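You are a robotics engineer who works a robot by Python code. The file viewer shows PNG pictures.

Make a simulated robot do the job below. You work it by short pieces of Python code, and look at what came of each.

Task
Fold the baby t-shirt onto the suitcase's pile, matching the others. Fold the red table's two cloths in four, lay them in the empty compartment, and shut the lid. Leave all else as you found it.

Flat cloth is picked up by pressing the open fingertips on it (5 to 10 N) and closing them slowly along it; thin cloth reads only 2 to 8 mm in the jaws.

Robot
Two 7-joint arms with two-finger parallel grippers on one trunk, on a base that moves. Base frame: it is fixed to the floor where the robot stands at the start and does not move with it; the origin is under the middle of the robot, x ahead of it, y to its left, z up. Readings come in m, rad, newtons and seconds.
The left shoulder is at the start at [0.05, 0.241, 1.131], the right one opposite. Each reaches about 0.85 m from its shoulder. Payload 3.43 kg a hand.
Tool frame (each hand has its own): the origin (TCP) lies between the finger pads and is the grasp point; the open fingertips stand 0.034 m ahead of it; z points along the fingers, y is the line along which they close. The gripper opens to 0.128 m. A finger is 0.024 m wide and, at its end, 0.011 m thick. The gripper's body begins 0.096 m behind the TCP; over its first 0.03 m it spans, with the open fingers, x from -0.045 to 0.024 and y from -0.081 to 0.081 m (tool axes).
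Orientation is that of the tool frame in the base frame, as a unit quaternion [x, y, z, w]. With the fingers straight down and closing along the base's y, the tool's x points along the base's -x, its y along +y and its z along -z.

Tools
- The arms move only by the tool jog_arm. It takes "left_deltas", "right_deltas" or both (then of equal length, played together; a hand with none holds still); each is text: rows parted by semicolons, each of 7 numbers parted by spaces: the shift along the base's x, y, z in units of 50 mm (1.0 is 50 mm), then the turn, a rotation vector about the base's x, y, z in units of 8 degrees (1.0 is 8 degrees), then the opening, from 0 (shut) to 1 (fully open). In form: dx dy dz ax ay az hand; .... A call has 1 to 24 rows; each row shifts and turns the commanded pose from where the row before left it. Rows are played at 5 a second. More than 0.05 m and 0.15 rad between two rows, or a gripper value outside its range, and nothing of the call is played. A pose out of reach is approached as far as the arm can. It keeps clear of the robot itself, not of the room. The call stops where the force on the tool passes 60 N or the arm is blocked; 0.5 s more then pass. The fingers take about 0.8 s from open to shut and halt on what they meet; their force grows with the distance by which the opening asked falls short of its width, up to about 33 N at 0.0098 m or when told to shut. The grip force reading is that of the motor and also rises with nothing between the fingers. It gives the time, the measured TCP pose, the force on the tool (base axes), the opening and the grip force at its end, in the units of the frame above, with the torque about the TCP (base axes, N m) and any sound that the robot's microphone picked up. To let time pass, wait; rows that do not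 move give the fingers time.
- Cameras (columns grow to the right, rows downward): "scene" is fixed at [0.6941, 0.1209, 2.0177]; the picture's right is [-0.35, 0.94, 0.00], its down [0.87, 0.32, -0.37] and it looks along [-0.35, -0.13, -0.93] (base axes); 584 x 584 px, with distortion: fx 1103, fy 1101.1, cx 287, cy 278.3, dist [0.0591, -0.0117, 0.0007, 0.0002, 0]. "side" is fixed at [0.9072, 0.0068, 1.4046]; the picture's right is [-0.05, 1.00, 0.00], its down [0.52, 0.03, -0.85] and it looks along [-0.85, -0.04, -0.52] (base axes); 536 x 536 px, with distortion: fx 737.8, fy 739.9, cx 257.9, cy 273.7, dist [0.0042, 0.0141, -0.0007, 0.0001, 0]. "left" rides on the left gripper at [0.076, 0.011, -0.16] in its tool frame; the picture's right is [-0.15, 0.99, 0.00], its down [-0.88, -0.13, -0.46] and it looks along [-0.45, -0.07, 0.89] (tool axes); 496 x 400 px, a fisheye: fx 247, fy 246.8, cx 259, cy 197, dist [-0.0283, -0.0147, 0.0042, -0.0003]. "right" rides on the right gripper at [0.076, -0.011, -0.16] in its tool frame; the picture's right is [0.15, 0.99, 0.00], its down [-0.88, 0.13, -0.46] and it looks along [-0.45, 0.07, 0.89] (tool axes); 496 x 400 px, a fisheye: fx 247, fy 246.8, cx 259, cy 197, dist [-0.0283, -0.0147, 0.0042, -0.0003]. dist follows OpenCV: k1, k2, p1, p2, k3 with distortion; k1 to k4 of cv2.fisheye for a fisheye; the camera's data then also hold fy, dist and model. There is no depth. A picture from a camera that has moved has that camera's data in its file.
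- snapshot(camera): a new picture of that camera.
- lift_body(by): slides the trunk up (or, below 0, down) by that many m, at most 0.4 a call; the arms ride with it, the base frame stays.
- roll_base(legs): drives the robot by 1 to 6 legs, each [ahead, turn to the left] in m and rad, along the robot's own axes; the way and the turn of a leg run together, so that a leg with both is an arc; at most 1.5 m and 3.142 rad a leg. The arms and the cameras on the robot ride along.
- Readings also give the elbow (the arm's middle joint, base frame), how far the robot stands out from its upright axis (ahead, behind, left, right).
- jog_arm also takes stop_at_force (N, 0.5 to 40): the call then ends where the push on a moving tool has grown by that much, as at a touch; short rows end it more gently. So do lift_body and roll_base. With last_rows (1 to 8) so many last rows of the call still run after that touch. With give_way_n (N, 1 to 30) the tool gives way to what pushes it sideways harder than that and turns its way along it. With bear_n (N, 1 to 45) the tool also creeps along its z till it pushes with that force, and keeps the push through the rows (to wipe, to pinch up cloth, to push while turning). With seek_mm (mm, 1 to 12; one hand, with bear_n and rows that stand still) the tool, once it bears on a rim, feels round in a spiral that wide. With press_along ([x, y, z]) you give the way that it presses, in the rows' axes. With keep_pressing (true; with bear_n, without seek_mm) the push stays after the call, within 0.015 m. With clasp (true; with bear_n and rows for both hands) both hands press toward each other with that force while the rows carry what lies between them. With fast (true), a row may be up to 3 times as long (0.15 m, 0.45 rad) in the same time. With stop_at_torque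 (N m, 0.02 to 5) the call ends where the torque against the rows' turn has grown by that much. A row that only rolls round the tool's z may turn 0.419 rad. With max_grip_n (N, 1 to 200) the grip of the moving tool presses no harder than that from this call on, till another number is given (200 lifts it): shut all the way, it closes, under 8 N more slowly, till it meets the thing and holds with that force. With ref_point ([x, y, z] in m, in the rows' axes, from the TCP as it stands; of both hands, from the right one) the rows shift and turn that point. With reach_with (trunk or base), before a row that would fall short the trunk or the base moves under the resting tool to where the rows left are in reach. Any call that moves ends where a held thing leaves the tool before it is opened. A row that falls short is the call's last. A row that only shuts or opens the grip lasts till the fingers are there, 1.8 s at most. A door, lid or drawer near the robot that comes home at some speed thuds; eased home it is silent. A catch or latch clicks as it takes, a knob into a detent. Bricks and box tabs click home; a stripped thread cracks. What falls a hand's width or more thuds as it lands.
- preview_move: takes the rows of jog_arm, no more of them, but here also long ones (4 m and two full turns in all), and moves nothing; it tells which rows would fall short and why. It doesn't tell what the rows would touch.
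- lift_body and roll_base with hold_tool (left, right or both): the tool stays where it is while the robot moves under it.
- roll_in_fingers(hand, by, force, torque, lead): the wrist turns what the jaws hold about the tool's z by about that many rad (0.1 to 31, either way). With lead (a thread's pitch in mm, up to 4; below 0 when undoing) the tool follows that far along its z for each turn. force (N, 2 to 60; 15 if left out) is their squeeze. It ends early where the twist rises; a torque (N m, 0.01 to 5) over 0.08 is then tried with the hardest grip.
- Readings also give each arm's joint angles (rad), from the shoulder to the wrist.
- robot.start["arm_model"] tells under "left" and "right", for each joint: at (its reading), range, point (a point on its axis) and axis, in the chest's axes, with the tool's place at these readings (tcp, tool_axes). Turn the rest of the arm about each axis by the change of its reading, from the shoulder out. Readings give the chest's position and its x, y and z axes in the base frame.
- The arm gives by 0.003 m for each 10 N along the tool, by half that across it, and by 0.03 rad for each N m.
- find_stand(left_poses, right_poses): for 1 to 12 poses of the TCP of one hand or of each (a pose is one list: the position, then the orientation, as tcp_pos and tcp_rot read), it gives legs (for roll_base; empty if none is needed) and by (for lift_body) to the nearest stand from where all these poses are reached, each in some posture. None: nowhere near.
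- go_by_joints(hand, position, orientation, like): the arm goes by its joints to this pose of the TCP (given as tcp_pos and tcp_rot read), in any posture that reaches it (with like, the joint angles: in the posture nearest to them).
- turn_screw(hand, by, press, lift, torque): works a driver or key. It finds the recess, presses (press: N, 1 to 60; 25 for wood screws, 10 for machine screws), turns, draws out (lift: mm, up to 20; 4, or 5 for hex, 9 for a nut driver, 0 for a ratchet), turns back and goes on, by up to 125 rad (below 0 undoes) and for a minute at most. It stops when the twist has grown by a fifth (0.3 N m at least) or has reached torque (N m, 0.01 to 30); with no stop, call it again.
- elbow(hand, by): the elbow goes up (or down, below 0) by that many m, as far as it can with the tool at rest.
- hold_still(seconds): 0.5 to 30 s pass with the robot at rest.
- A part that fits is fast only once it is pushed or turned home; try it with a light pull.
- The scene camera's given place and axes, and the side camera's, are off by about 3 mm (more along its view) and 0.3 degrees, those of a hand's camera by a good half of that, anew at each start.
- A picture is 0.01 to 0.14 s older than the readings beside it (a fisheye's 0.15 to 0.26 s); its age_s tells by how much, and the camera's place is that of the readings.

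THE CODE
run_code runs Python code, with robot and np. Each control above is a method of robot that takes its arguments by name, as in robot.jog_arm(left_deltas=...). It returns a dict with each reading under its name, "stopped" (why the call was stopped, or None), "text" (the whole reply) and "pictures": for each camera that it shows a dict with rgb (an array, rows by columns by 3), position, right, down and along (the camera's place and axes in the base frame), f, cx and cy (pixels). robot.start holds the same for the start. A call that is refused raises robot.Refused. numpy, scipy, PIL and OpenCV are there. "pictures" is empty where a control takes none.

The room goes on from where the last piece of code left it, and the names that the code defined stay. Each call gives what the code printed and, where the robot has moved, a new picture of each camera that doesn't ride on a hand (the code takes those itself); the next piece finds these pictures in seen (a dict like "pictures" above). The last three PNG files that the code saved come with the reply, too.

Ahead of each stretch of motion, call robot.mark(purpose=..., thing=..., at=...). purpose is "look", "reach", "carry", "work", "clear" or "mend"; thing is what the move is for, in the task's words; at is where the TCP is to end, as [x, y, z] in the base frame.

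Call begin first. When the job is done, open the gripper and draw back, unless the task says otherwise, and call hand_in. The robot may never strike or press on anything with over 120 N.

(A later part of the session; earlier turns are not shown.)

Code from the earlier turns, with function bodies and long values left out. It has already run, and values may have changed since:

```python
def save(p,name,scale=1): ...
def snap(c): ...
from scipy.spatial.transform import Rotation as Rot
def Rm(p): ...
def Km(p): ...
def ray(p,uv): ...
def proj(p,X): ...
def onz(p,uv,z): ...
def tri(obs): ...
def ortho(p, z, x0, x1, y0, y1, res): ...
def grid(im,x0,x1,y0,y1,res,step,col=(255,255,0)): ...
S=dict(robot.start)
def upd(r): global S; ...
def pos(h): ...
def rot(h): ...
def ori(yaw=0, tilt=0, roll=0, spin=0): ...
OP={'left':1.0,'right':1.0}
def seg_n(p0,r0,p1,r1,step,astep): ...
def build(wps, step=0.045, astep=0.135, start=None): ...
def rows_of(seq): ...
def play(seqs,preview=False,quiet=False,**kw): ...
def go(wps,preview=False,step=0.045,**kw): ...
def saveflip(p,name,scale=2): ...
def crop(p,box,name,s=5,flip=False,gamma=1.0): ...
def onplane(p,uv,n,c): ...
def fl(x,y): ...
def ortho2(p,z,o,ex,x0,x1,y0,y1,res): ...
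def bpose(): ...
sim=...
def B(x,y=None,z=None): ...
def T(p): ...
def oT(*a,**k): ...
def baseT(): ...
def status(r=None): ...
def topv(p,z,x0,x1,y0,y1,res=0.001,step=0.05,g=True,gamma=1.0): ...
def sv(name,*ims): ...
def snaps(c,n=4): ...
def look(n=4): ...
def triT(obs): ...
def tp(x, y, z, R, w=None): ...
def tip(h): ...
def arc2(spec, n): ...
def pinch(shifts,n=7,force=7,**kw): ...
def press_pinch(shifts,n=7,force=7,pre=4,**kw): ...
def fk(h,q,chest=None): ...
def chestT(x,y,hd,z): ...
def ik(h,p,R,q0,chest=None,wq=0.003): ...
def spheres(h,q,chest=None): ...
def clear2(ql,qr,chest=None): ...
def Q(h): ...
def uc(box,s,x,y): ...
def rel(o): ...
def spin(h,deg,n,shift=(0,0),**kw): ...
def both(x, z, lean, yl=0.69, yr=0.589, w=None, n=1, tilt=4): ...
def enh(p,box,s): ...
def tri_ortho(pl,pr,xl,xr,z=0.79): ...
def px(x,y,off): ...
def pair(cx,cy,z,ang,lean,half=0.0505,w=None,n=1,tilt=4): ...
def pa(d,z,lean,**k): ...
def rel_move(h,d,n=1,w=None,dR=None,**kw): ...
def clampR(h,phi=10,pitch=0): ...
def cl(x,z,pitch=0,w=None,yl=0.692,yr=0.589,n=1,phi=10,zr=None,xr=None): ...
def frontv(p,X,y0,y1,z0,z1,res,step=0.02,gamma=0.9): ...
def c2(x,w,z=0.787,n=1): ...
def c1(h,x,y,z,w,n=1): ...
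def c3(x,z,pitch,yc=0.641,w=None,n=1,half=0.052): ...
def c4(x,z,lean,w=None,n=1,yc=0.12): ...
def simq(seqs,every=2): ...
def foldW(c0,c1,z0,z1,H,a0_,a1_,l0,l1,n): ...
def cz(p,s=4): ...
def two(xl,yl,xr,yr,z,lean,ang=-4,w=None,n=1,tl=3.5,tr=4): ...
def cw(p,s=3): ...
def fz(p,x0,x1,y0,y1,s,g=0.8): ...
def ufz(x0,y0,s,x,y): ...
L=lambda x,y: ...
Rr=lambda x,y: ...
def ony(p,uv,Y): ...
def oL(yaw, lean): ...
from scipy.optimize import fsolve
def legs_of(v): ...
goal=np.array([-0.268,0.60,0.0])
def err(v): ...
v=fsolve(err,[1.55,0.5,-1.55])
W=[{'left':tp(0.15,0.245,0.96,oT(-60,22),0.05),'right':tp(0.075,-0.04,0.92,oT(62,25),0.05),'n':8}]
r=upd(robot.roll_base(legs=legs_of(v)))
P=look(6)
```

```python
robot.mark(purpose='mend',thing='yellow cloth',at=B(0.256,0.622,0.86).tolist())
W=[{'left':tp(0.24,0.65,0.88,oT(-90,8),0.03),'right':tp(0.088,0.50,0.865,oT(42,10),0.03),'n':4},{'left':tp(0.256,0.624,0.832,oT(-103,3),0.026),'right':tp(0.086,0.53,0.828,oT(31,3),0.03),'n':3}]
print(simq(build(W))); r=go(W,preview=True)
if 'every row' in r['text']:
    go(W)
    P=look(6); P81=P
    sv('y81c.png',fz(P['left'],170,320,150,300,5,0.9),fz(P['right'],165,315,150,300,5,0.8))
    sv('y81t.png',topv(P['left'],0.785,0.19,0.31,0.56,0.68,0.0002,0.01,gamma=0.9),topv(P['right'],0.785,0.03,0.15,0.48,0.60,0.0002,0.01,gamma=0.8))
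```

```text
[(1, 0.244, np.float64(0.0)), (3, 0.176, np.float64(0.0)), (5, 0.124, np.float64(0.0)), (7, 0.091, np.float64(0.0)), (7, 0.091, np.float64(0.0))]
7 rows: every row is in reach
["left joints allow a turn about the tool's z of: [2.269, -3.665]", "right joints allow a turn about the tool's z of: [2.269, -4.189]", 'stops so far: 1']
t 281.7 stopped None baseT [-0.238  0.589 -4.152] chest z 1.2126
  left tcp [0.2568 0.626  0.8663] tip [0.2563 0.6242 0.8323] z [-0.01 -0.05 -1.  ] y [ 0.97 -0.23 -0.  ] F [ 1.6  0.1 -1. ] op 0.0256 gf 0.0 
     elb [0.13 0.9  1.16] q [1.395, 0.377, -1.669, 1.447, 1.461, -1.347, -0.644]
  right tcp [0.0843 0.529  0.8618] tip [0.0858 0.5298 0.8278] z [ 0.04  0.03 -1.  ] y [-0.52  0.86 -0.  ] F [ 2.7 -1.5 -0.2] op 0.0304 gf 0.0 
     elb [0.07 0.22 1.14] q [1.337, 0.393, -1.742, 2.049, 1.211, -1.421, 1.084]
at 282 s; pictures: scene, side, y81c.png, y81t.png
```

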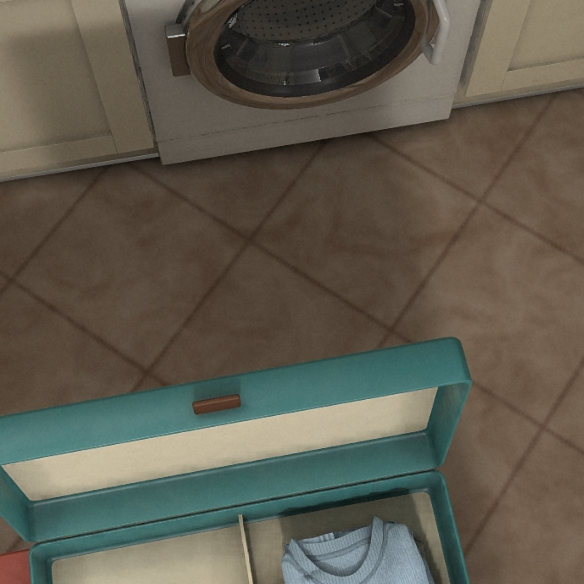

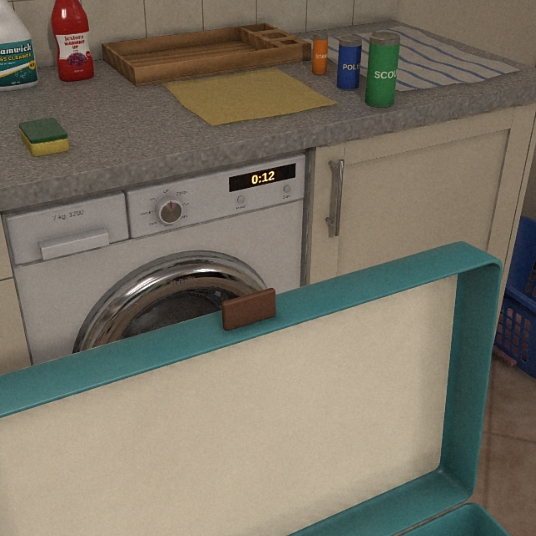

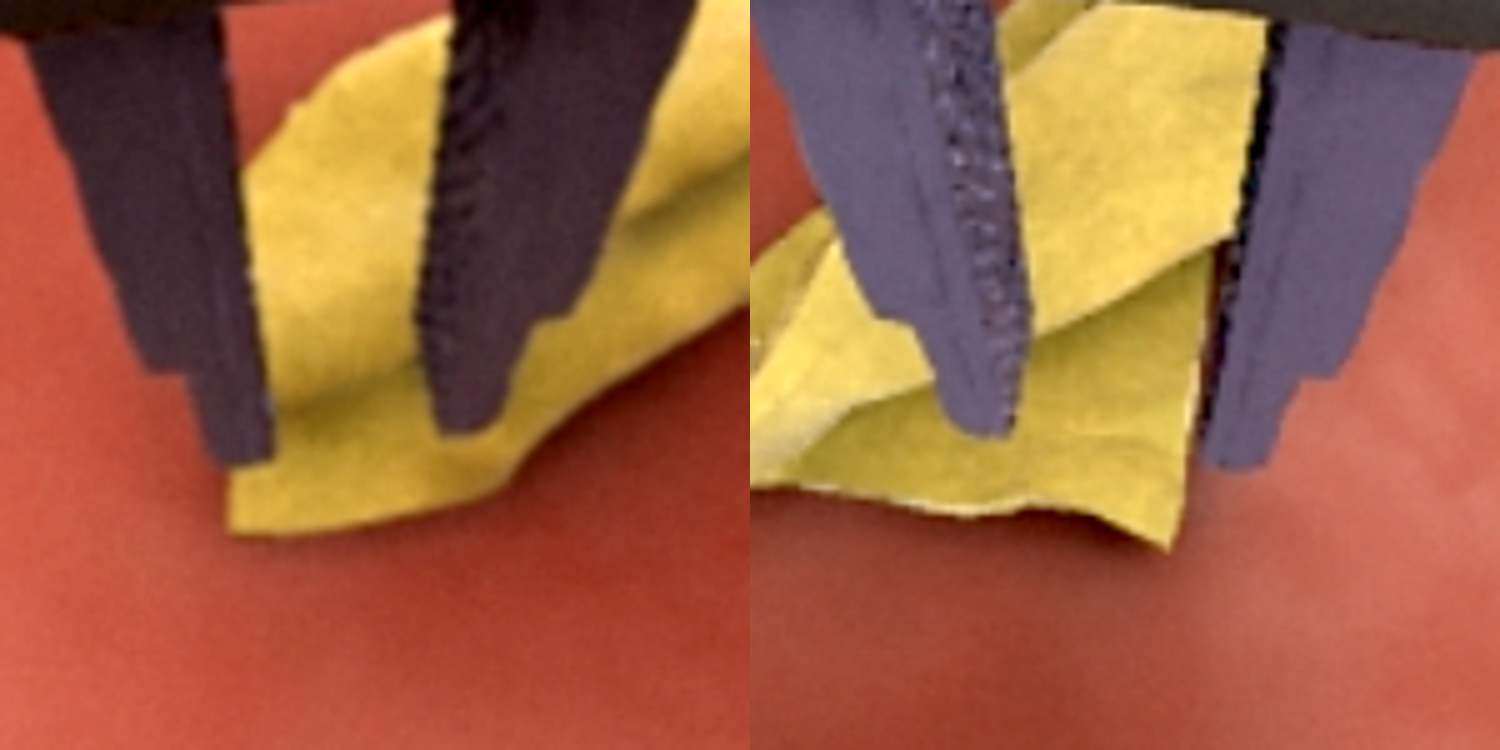

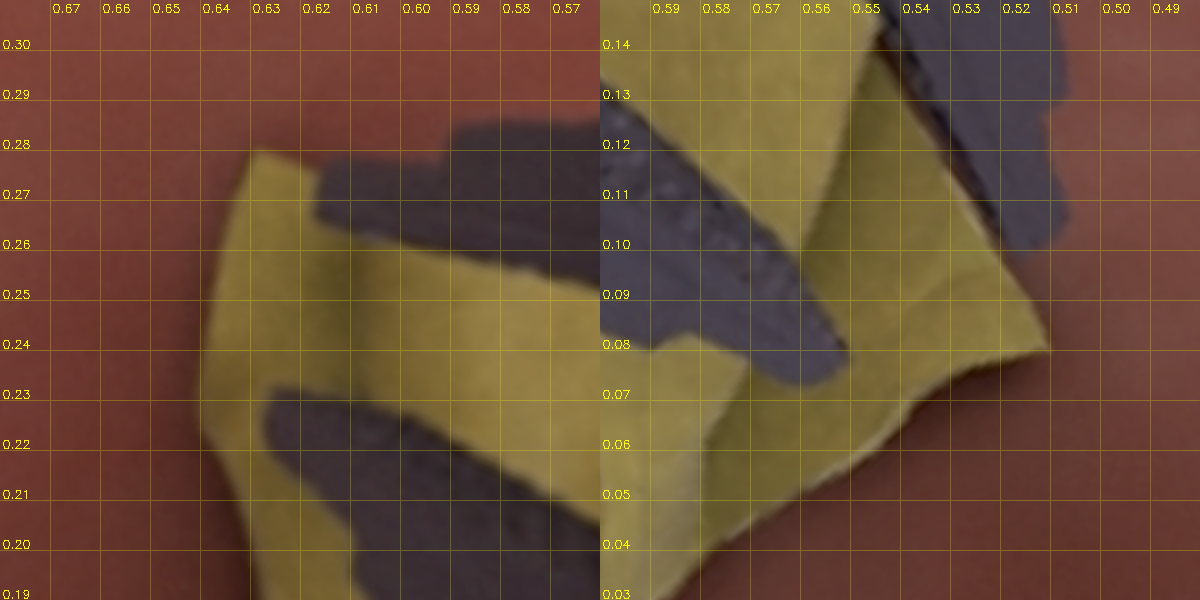

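```python
go([{'left':tp(0.2575,0.629,0.803,oT(-100,0),0.03),'right':tp(0.0865,0.5335,0.803,oT(31,0),0.03),'n':2},{'left':tp(0.2575,0.628,0.7865,oT(-100,0),0.03),'right':tp(0.0865,0.5335,0.7865,oT(31,0),0.03),'n':2}],quiet=True)
press_pinch({'left':(-0.005,0.001),'right':(-0.003,0.005)},n=7,force=8,pre=4)
P=look(4)
sv('y82c.png',fz(P['left'],170,320,150,300,5,0.9),fz(P['right'],165,315,150,300,5,0.8))
```

```text
["left joints allow a turn about the tool's z of: [2.443, -3.665]", "right joints allow a turn about the tool's z of: [2.443, -4.189]", 'stops so far: 1']
["left joints allow a turn about the tool's z of: [2.443, -3.665]", "right joints allow a turn about the tool's z of: [2.443, -4.189]", 'stops so far: 1', 'stopped in row 9 (left hand): the held thing left the tool; the commanded pose is now the measured one']
t 287.4 stopped stopped in row 9 (left hand): the held thing left the tool; the commanded pose is now the measured one baseT [-0.238  0.589 -4.152] chest z 1.2124
  left tcp [0.2551 0.6271 0.8184] tip [0.2553 0.6271 0.7844] z [ 0.01 -0.   -1.  ] y [ 0.99 -0.17  0.01] F [ 1.6 -0.8  2.5] op 0.0095 gf 0.0 
     elb [0.12 0.89 1.14] q [1.319, 0.326, -1.714, 1.381, 1.368, -1.307, -0.569]
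  right tcp [0.0854 0.5377 0.82  ] tip [0.0856 0.5381 0.786 ] z [ 0.01  0.01 -1.  ] y [-0.51  0.86  0.01] F [ 2.2 -0.3  1.3] op 0.0084 gf 0.9 
     elb [0.07 0.24 1.12] q [1.258, 0.339, -1.78, 1.927, 1.173, -1.382, 1.045]
at 287 s; pictures: scene, side, y82c.png
```

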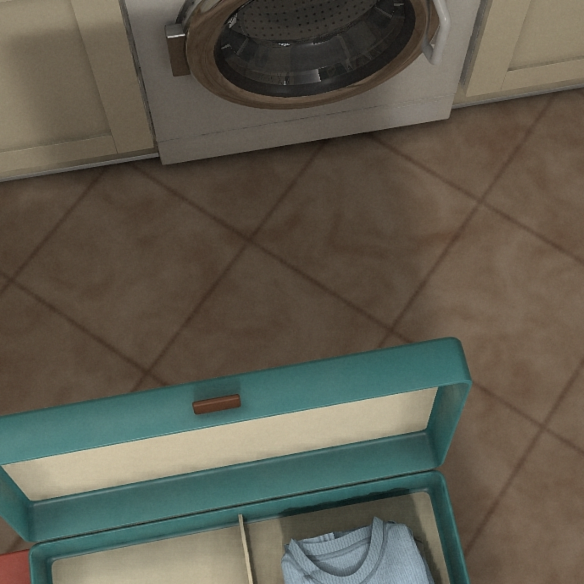

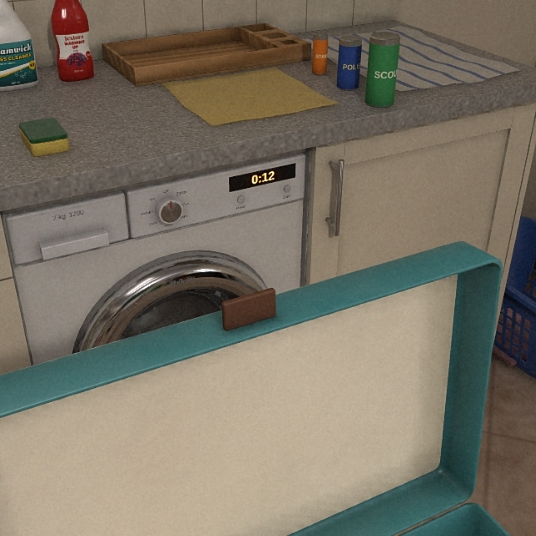

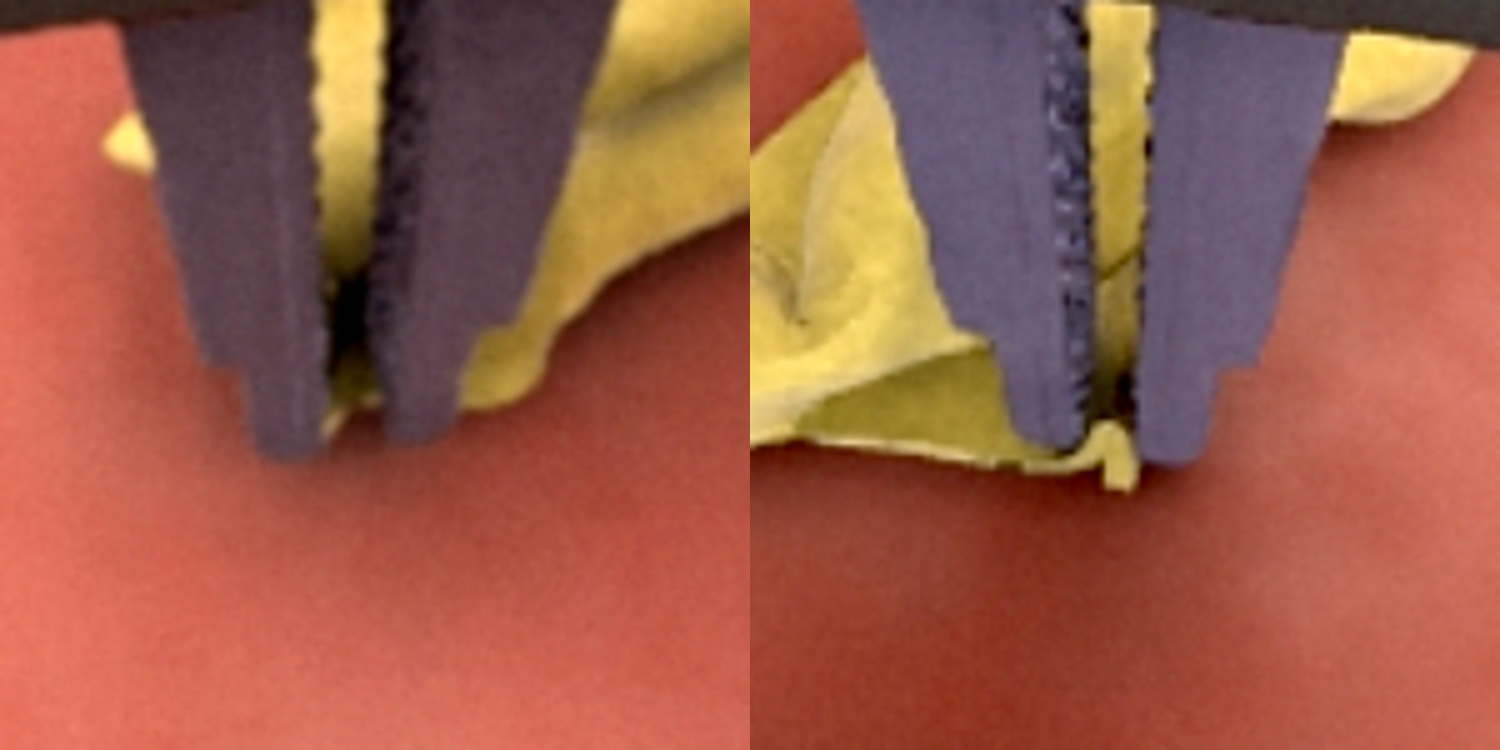

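```python
OP['left']=0.0095/0.128; OP['right']=0.0084/0.128
go([{'left':(None,None,0.0),'right':(None,None,0.0),'n':2},{'left':(None,None,0.0),'right':(None,None,0.0),'n':3}],bear_n=6)
P=look(4)
sv('y83c.png',fz(P['left'],190,300,170,280,7,0.8),fz(P['right'],185,295,170,280,7,0.8))
```

```text
["left joints allow a turn about the tool's z of: [2.443, -3.665]", "right joints allow a turn about the tool's z of: [2.443, -4.189]", 'stops so far: 1']
t 289.5 stopped None baseT [-0.238  0.589 -4.152] chest z 1.2126
  left tcp [0.2552 0.6269 0.8178] tip [0.2555 0.6268 0.7838] z [ 0.01 -0.   -1.  ] y [ 0.99 -0.17  0.01] F [1.3 0.3 6. ] op 0.003 gf 33.4 
     elb [0.12 0.89 1.13] q [1.316, 0.326, -1.712, 1.381, 1.365, -1.304, -0.569]
  right tcp [0.085  0.5385 0.8191] tip [0.0854 0.5387 0.7851] z [ 0.01  0.01 -1.  ] y [-0.52  0.86  0.  ] F [ 1.9 -0.5  6.4] op 0.004 gf 33.3 
     elb [0.07 0.24 1.12] q [1.257, 0.335, -1.784, 1.927, 1.166, -1.382, 1.047]
at 290 s; pictures: scene, side, y83c.png
```

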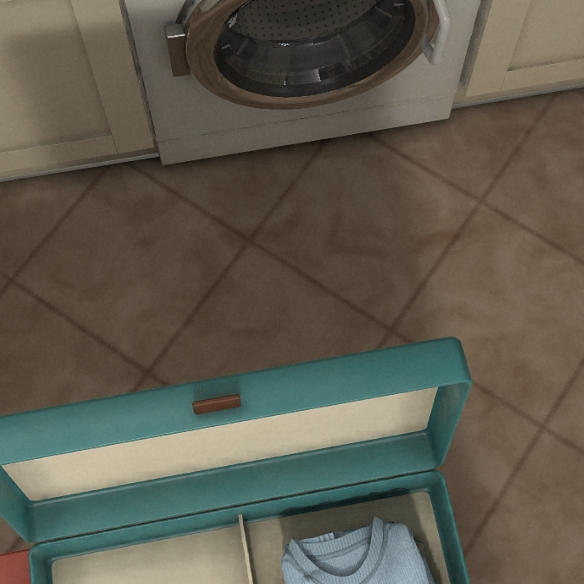

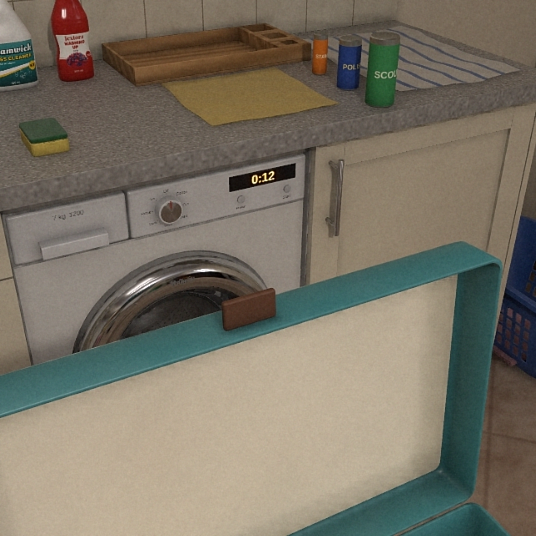

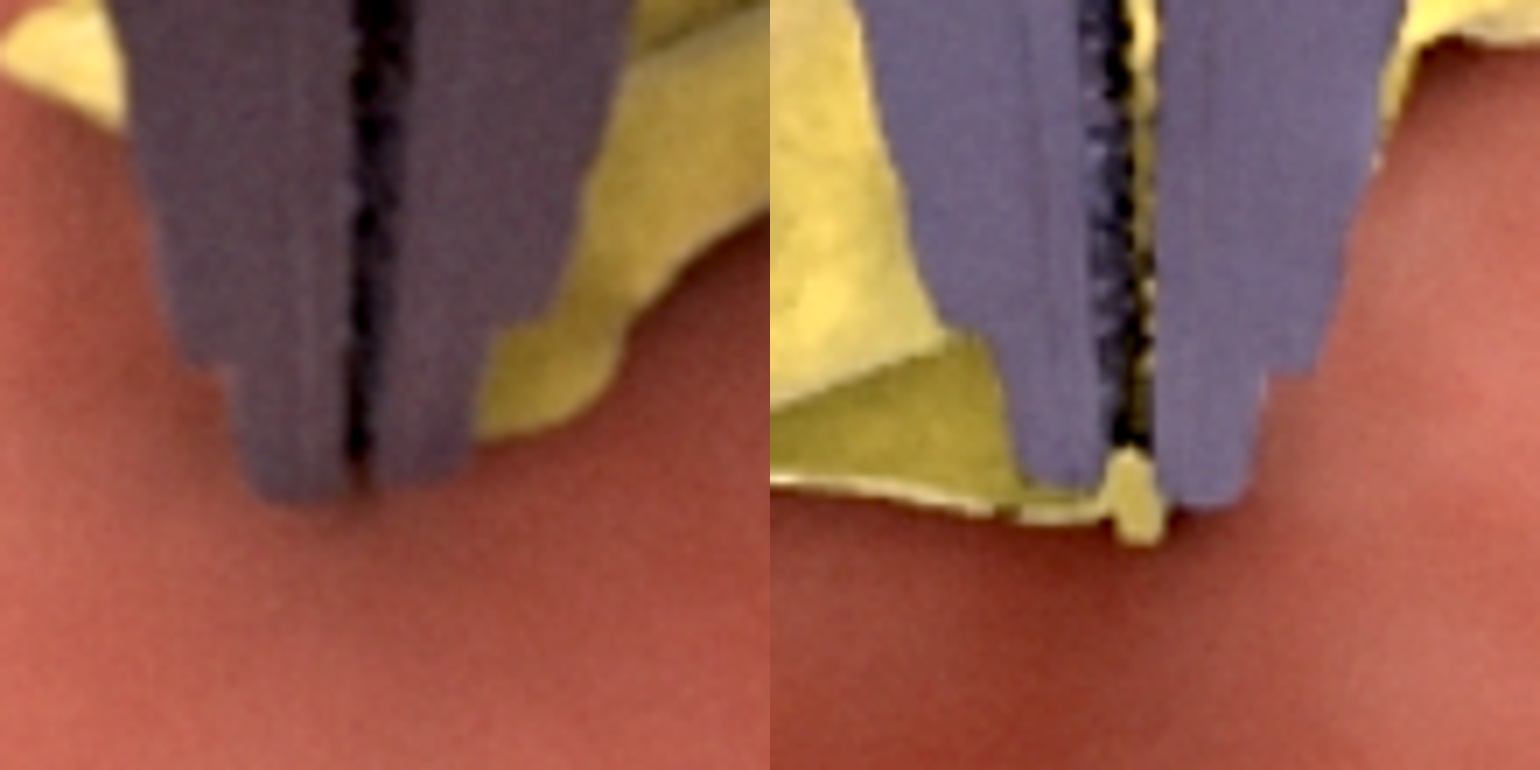

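```python
print(S['trunk travel left (down, up)'])
robot.mark(purpose='mend',thing='yellow cloth',at=B(0.16,0.70,1.07).tolist())
W=[{'left':tp(0.257,0.622,0.82,oL(-100,0)),'right':tp(0.094,0.533,0.81,oL(31,0)),'n':2},
   {'left':tp(0.275,0.62,0.91,oL(-85,5)),'right':tp(0.135,0.505,0.875,oL(42,4)),'n':3},
   {'left':tp(0.25,0.665,1.0,oL(-45,16)),'right':tp(0.17,0.497,0.98,oL(66,14))},
   {'left':tp(0.185,0.695,1.04,oL(0,24)),'right':tp(0.185,0.505,1.04,oL(90,24))}]
print(simq(build(W),every=3)); r=go(W,preview=True)
if 'every row' in r['text']:
    go(W)
    P=look(4)
    saveflip(P['left'],'y84l.png'); saveflip(P['right'],'y84r.png')
```

```text
[-0.384, 0.017]
[(1, 0.068, np.float64(0.0)), (4, 0.062, np.float64(0.0)), (7, 0.054, np.float64(0.0)), (10, 0.05, np.float64(0.0)), (13, 0.046, np.float64(0.0)), (16, 0.048, np.float64(0.0)), (17, 0.05, np.float64(0.0))]
17 rows: every row is in reach
["left joints allow a turn about the tool's z of: [4.538, -1.396]", "right joints allow a turn about the tool's z of: [3.142, -2.967]", 'stops so far: 1']
t 293.4 stopped None baseT [-0.238  0.589 -4.152] chest z 1.2117
  left tcp [0.1712 0.695  1.0684] tip [0.1849 0.695  1.0373] z [ 0.4  -0.   -0.92] y [-0.  1. -0.] F [ 2.1  1.3 -0.7] op 0.0024 gf 32.5 
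     elb [0.09 0.99 1.25] q [1.695, 0.702, -1.414, 2.288, 1.381, -1.717, 1.627]
  right tcp [0.1724 0.5038 1.0685] tip [0.1861 0.5035 1.0374] z [ 0.4  -0.01 -0.92] y [-0.92 -0.   -0.4 ] F [ 1.4 -0.8 -0.9] op 0.0039 gf 32.9 
     elb [0.06 0.21 1.27] q [1.787, 0.463, -1.525, 2.117, 1.395, -1.604, 0.005]
at 294 s; pictures: scene, side, y84l.png, y84r.png
```

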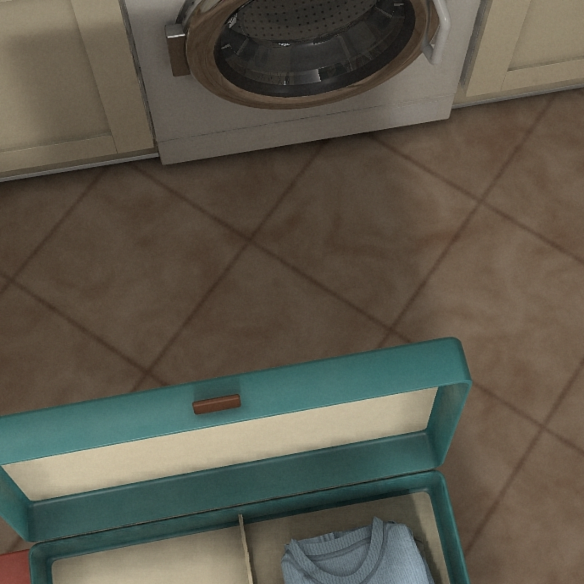

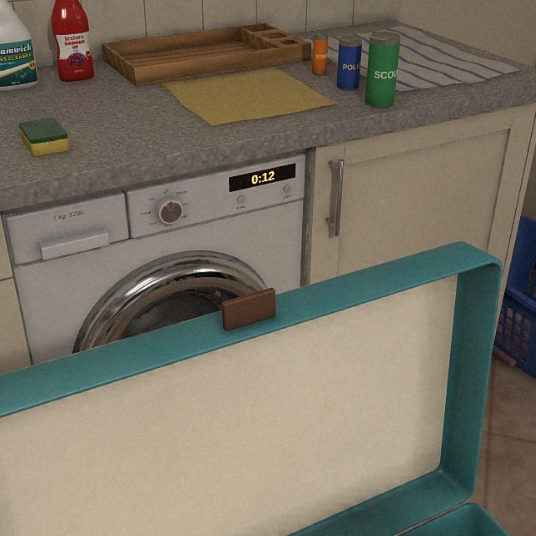

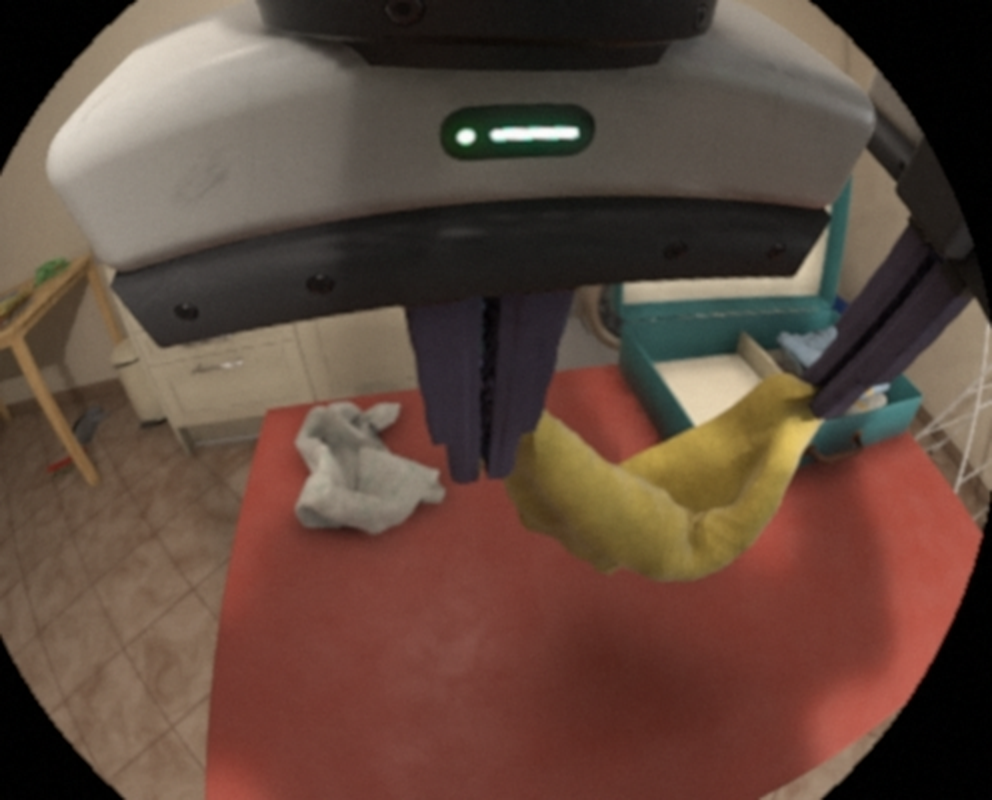

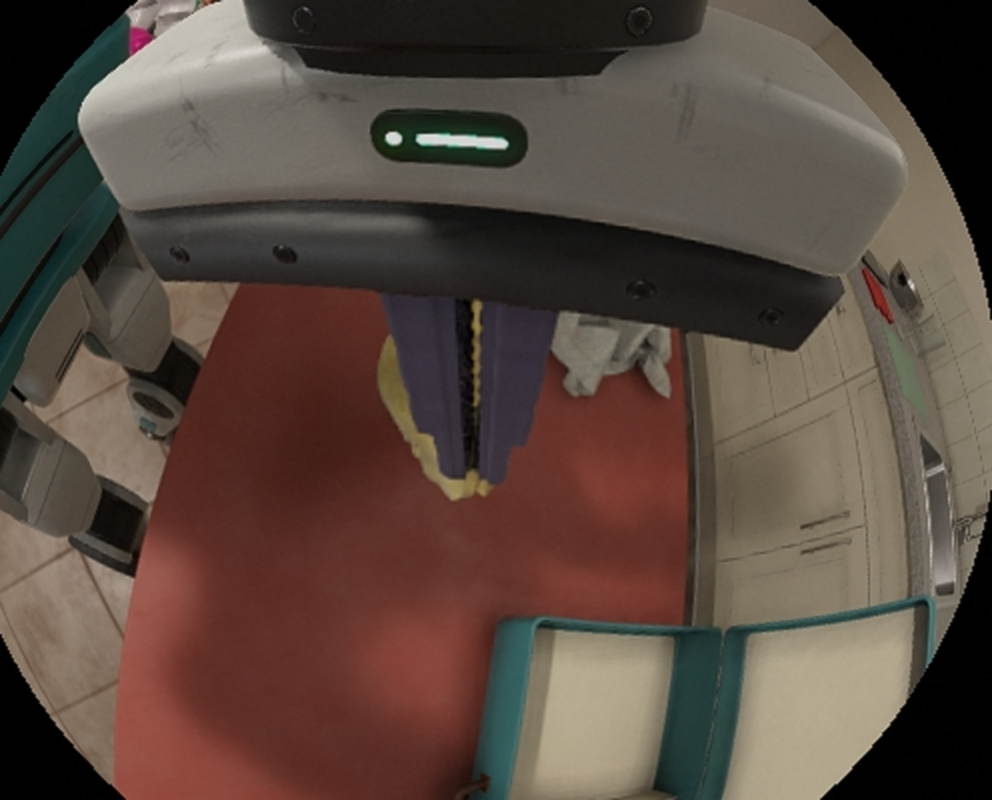

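```python
P=look(8); P85=P
sv('y85l.png',fz(P['left'],235,425,175,305,7,0.9))
sv('y85f.png',frontv(P['left'],0.185,0.44,0.76,0.80,1.08,0.0005),frontv(P['left'],0.15,0.44,0.76,0.80,1.08,0.0005))
sv('y85r.png',fz(P['right'],175,275,150,260,7,0.8))
print(T(P['left']['position']),T(P['right']['position']))
```

```text
[0.0373 0.7077 1.1835] [0.1178 0.4296 1.219 ]
at 295 s; pictures: y85l.png, y85f.png, y85r.png
```

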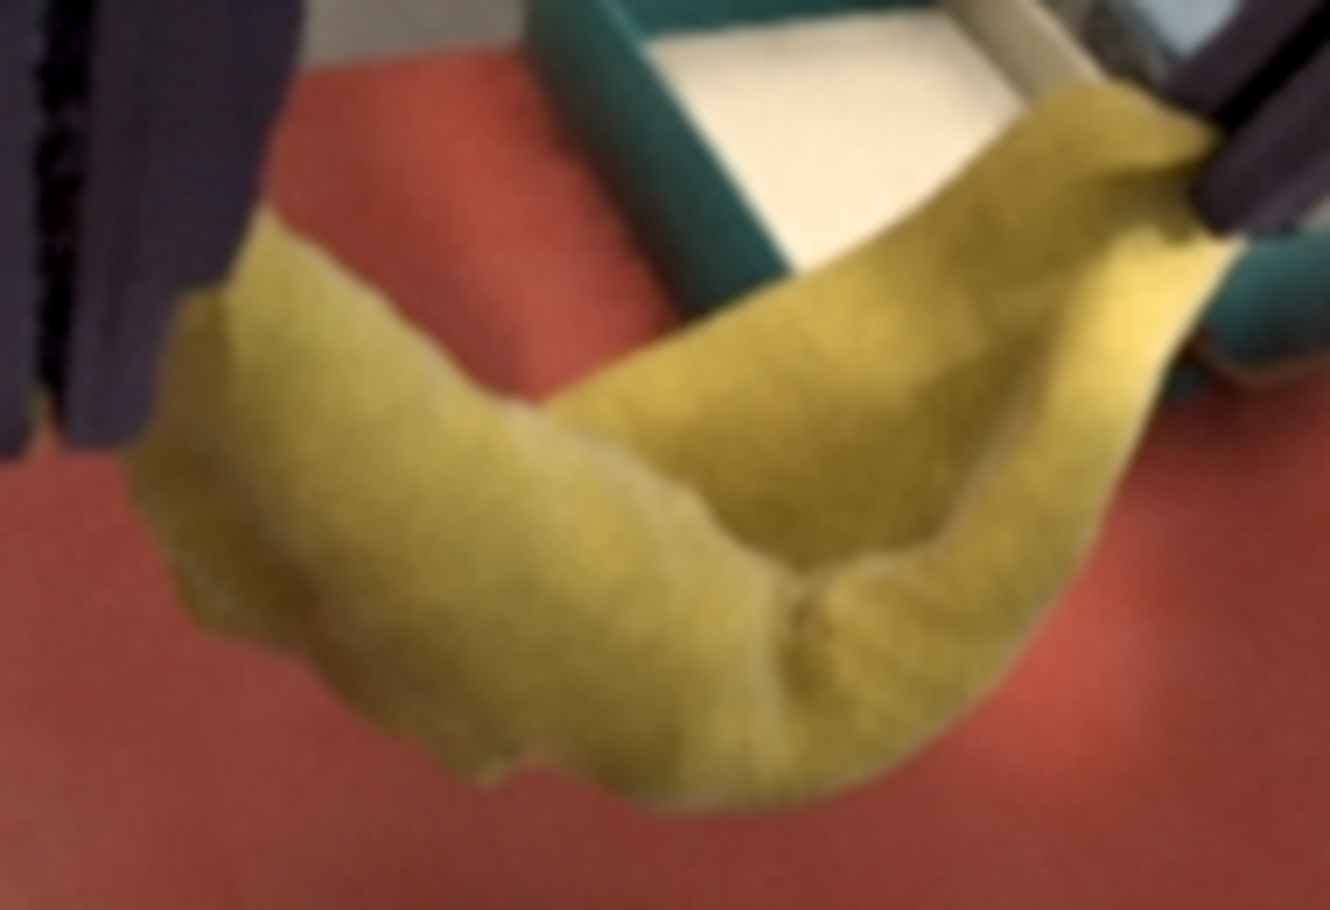

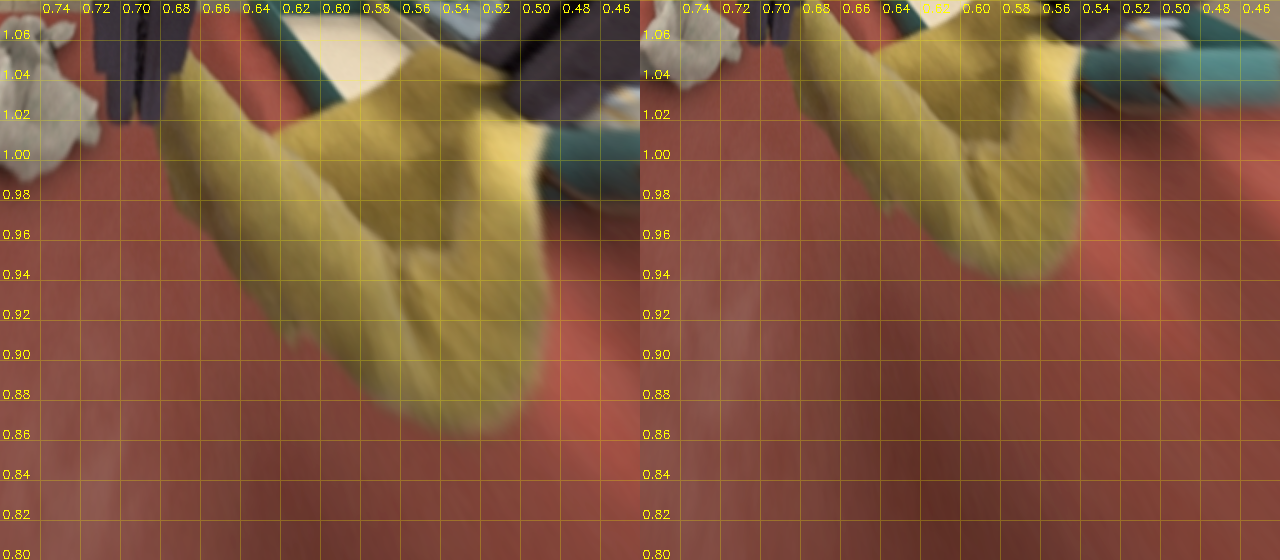

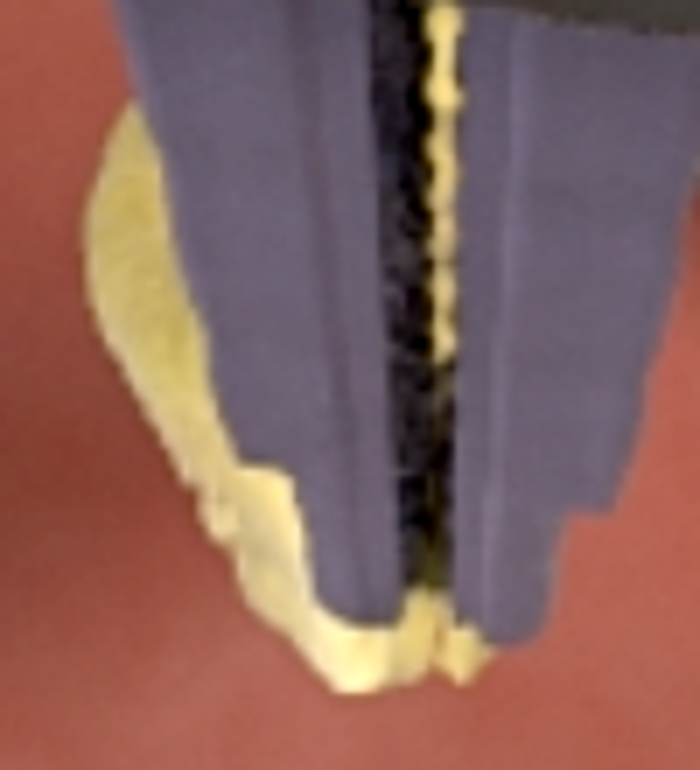

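```python
robot.mark(purpose='mend',thing='yellow cloth',at=B(0.13,0.58,1.17).tolist())
W=[{'left':tp(0.185,0.70,0.99,oL(-10,18),0.0),'right':tp(0.183,0.51,1.09,oL(90,32)),'n':3},
   {'left':tp(0.185,0.705,0.975,oL(-20,16),0.04),'right':tp(0.18,0.515,1.115,oL(90,36)),'n':2},
   {'left':tp(0.15,0.79,0.95,oT(-62,50),0.08),'right':tp(0.18,0.545,1.145,oL(90,42))}]
print(simq(build(W),every=2)); r=go(W,preview=True)
if 'every row' in r['text']:
    go(W)
    P=look(4)
    saveflip(P['left'],'y86l.png'); saveflip(P['right'],'y86r.png')
```

```text
[(1, 0.053, np.float64(0.0)), (3, 0.079, np.float64(0.0)), (5, 0.085, np.float64(0.0)), (7, 0.144, np.float64(0.0)), (9, 0.195, np.float64(0.0)), (11, 0.247, np.float64(0.0)), (13, 0.288, np.float64(0.0)), (13, 0.288, np.float64(0.0))]
13 rows: every row is in reach
["left joints allow a turn about the tool's z of: [2.094, -3.84]", "right joints allow a turn about the tool's z of: [2.793, -3.142]", 'stops so far: 1']
t 297.8 stopped None baseT [-0.238  0.589 -4.152] chest z 1.213
  left tcp [0.1374 0.8125 0.9711] tip [0.1497 0.7895 0.9492] z [ 0.36 -0.68 -0.64] y [ 0.88  0.47 -0.  ] F [ 0.7 -1.5  0.8] op 0.0803 gf 0.2 
     elb [-0.18  1.14  1.22] q [1.255, 1.735, -1.648, 2.316, 1.983, -0.508, -0.836]
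  right tcp [0.1568 0.5444 1.1708] tip [0.1795 0.5445 1.1455] z [ 0.67  0.   -0.74] y [-0.74  0.01 -0.67] F [ 3.9 -2.5 -1.8] op 0.004 gf 33.0 
     elb [0.06 0.25 1.34] q [2.0, 0.316, -1.419, 2.19, 1.354, -1.728, 0.211]
at 298 s; pictures: scene, side, y86l.png, y86r.png
```

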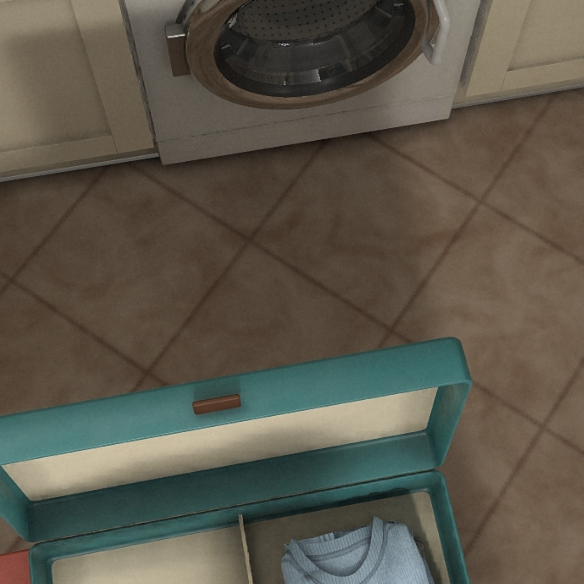

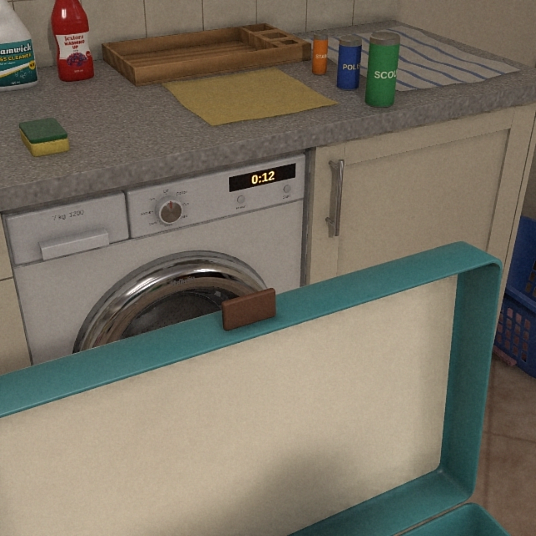

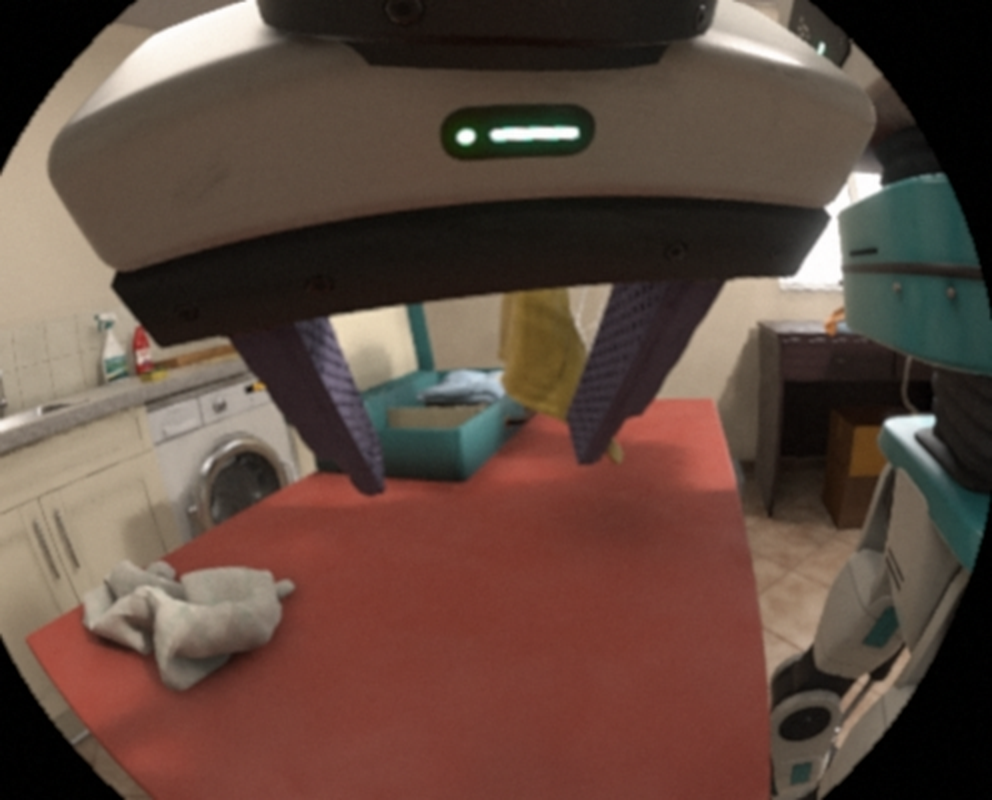

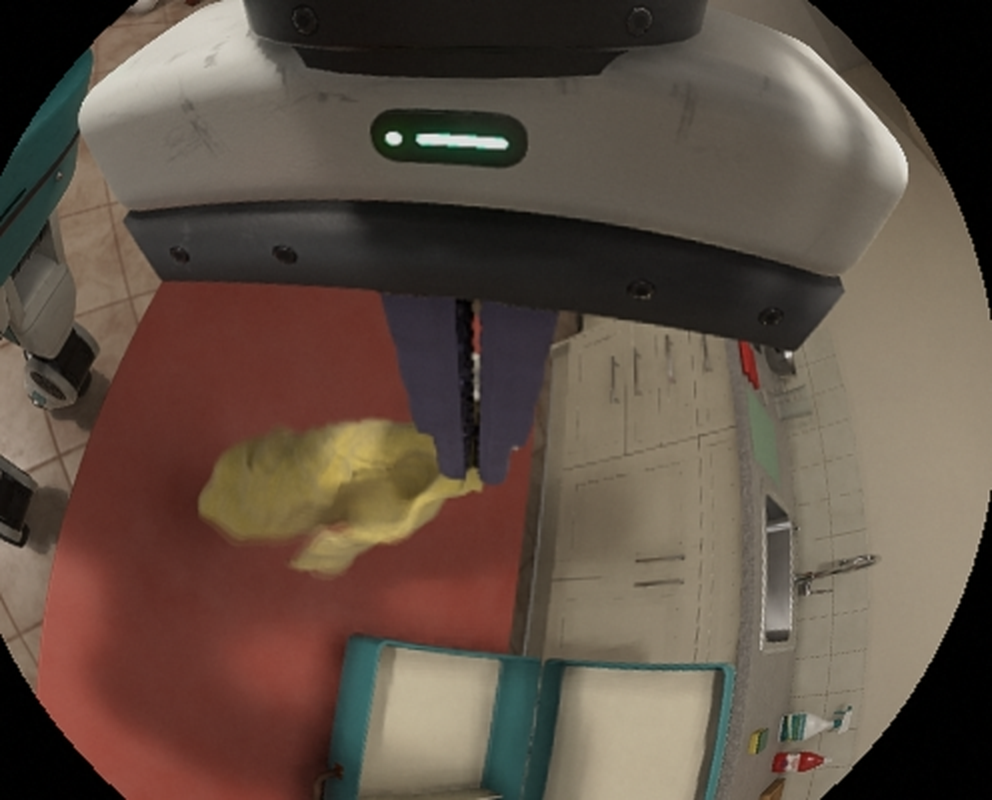

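```python
P=look(8); P87=P
sv('y87l.png',fz(P['left'],225,335,135,245,8,0.8)); sv('y87r.png',fz(P['right'],85,255,190,305,7,0.8))
print(T(P['left']['position']),T(P['right']['position']))
```

```text
[0.0667 0.9701 1.0155] [0.058  0.4685 1.2959]
at 300 s; pictures: y87l.png, y87r.png
```

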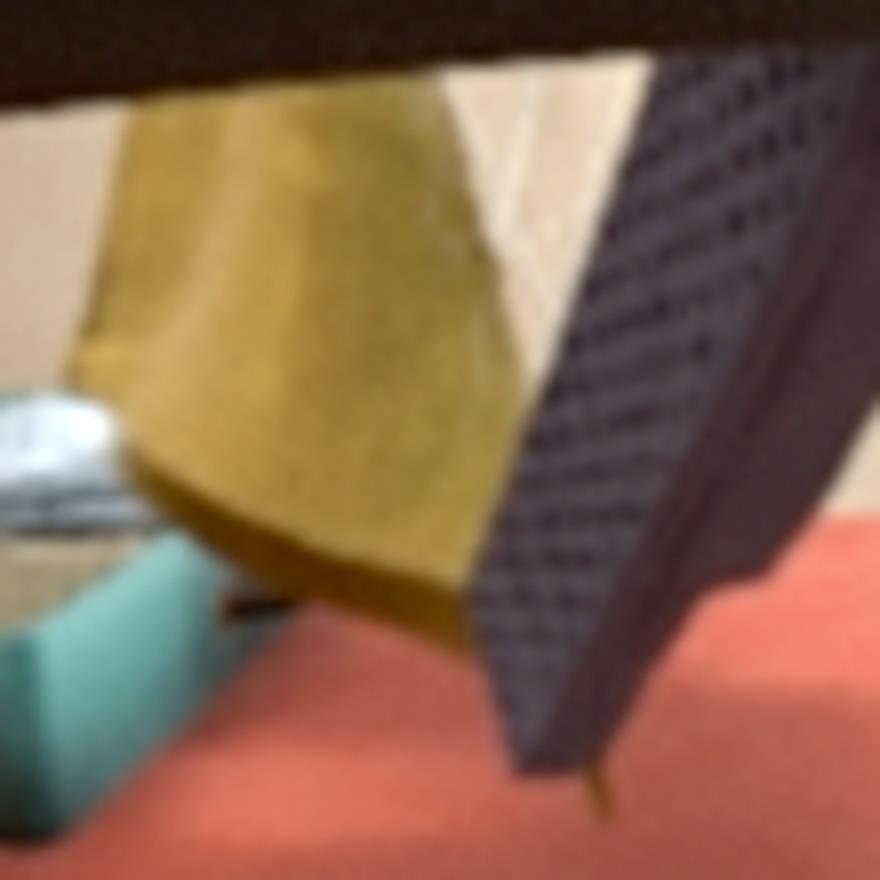

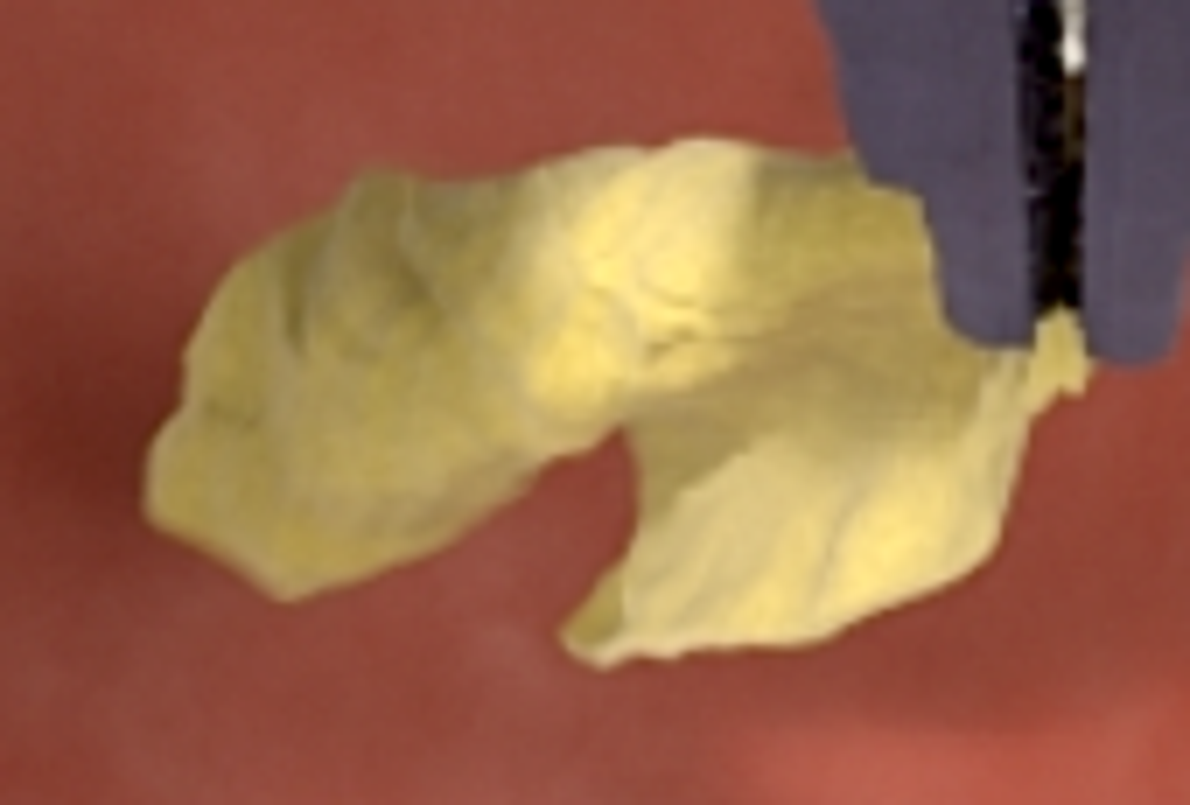

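```python
L=lambda x,y: ufz(225,135,8,x,y); Rr=lambda x,y: ufz(85,190,7,x,y)
for n,a,b in [('low a',(605,815),(150,510)),('low b',(605,815),(285,600)),('C2 a',(125,460),(600,662)),('C2 b',(70,375),(600,662)),('C2 c',(70,375),(562,635)),('C2 d',(125,460),(562,635))]:
    print(n,triT([(P['left'],L(*a)),(P['right'],Rr(*b))]))
print([ony(P['left'],L(70,375),Y) for Y in (0.5,0.55,0.6)])
print([ony(P['left'],L(470,590),Y) for Y in (0.5,0.55,0.6)])
sv('y88t.png',topv(P['right'],0.93,0.04,0.30,0.44,0.66,0.0004,0.02,gamma=0.8))
```

```text
low a (array([0.1414, 0.5178, 0.8282]), [[0.8, 0.1], [0.8, 0.2]])
low b (array([0.1635, 0.5055, 0.8284]), [[10.4, 2.7], [11.1, 3.0]])
C2 a (array([0.2526, 0.5108, 0.9155]), [[-4.1, -1.6], [-5.2, 0.2]])
C2 b (array([0.2541, 0.5128, 0.9345]), [[-9.0, -3.3], [-11.6, 1.0]])
C2 c (array([0.2475, 0.5182, 0.9342]), [[-11.1, -3.8], [-14.1, 1.2]])
C2 d (array([0.2459, 0.5161, 0.9152]), [[-6.3, -2.2], [-7.8, 0.3]])
[array([0.279, 0.5  , 0.94 ]), array([0.256, 0.55 , 0.948]), array([0.234, 0.6  , 0.956])]
[array([0.176, 0.5  , 0.881]), array([0.164, 0.55 , 0.895]), array([0.152, 0.6  , 0.91 ])]
at 300 s; pictures: y88t.png
```

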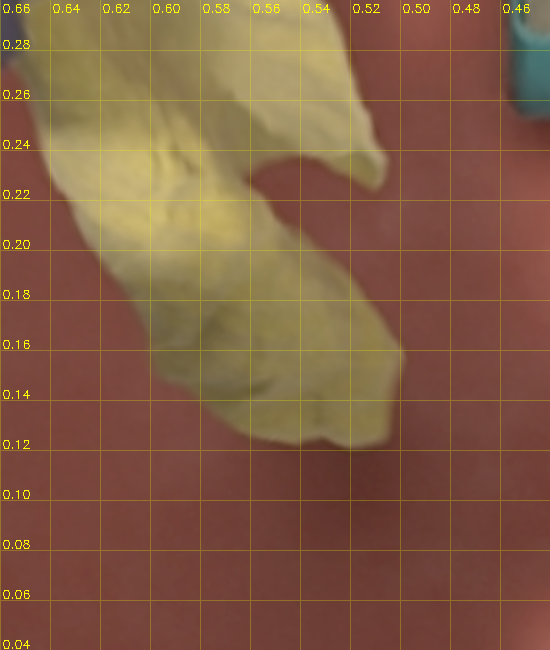

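```python
robot.mark(purpose='mend',thing='yellow cloth',at=B(0.23,0.527,1.17).tolist())
Rz=lambda d: Rot.from_euler('z',d,degrees=True)
W=[{'right':tp(0.205,0.547,1.145,Rz(45)*oL(90,42)),'n':6},{'right':tp(0.23,0.55,1.145,Rz(90)*oL(90,42)),'n':7}]
W2=[{'left':tp(0.175,0.72,0.975,oT(-90,75),0.06)}]
r=go(W,preview=True)
if 'every row' in r['text']:
    go(W)
    _=look(4)
    P=look(6); P89=P
    saveflip(P['left'],'y89l.png'); saveflip(P['right'],'y89r.png')
    go(W2,preview=True)
```

```text
13 rows: every row is in reach
["right joints allow a turn about the tool's z of: [5.585, -0.873]", 'stops so far: 1']
t 303.4 stopped None baseT [-0.238  0.589 -4.152] chest z 1.2108
  left tcp [0.1376 0.8125 0.9713] tip [0.1498 0.7895 0.9494] z [ 0.36 -0.68 -0.64] y [ 0.88  0.47 -0.  ] F [ 0.7 -1.2  0.2] op 0.0803 gf 0.0 
     elb [-0.18  1.14  1.22] q [1.258, 1.737, -1.642, 2.318, 1.983, -0.517, -0.833]
  right tcp [0.2298 0.5281 1.1699] tip [0.2297 0.551  1.1448] z [-0.    0.67 -0.74] y [-0.   -0.74 -0.67] F [ 1.1 -1.1 -2.3] op 0.0039 gf 33.6 
     elb [0.04 0.16 1.23] q [1.6, 0.613, -1.183, 1.583, 2.039, -1.37, -2.187]
5 rows: every row is in reach
at 304 s; pictures: scene, side, y89l.png, y89r.png
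```

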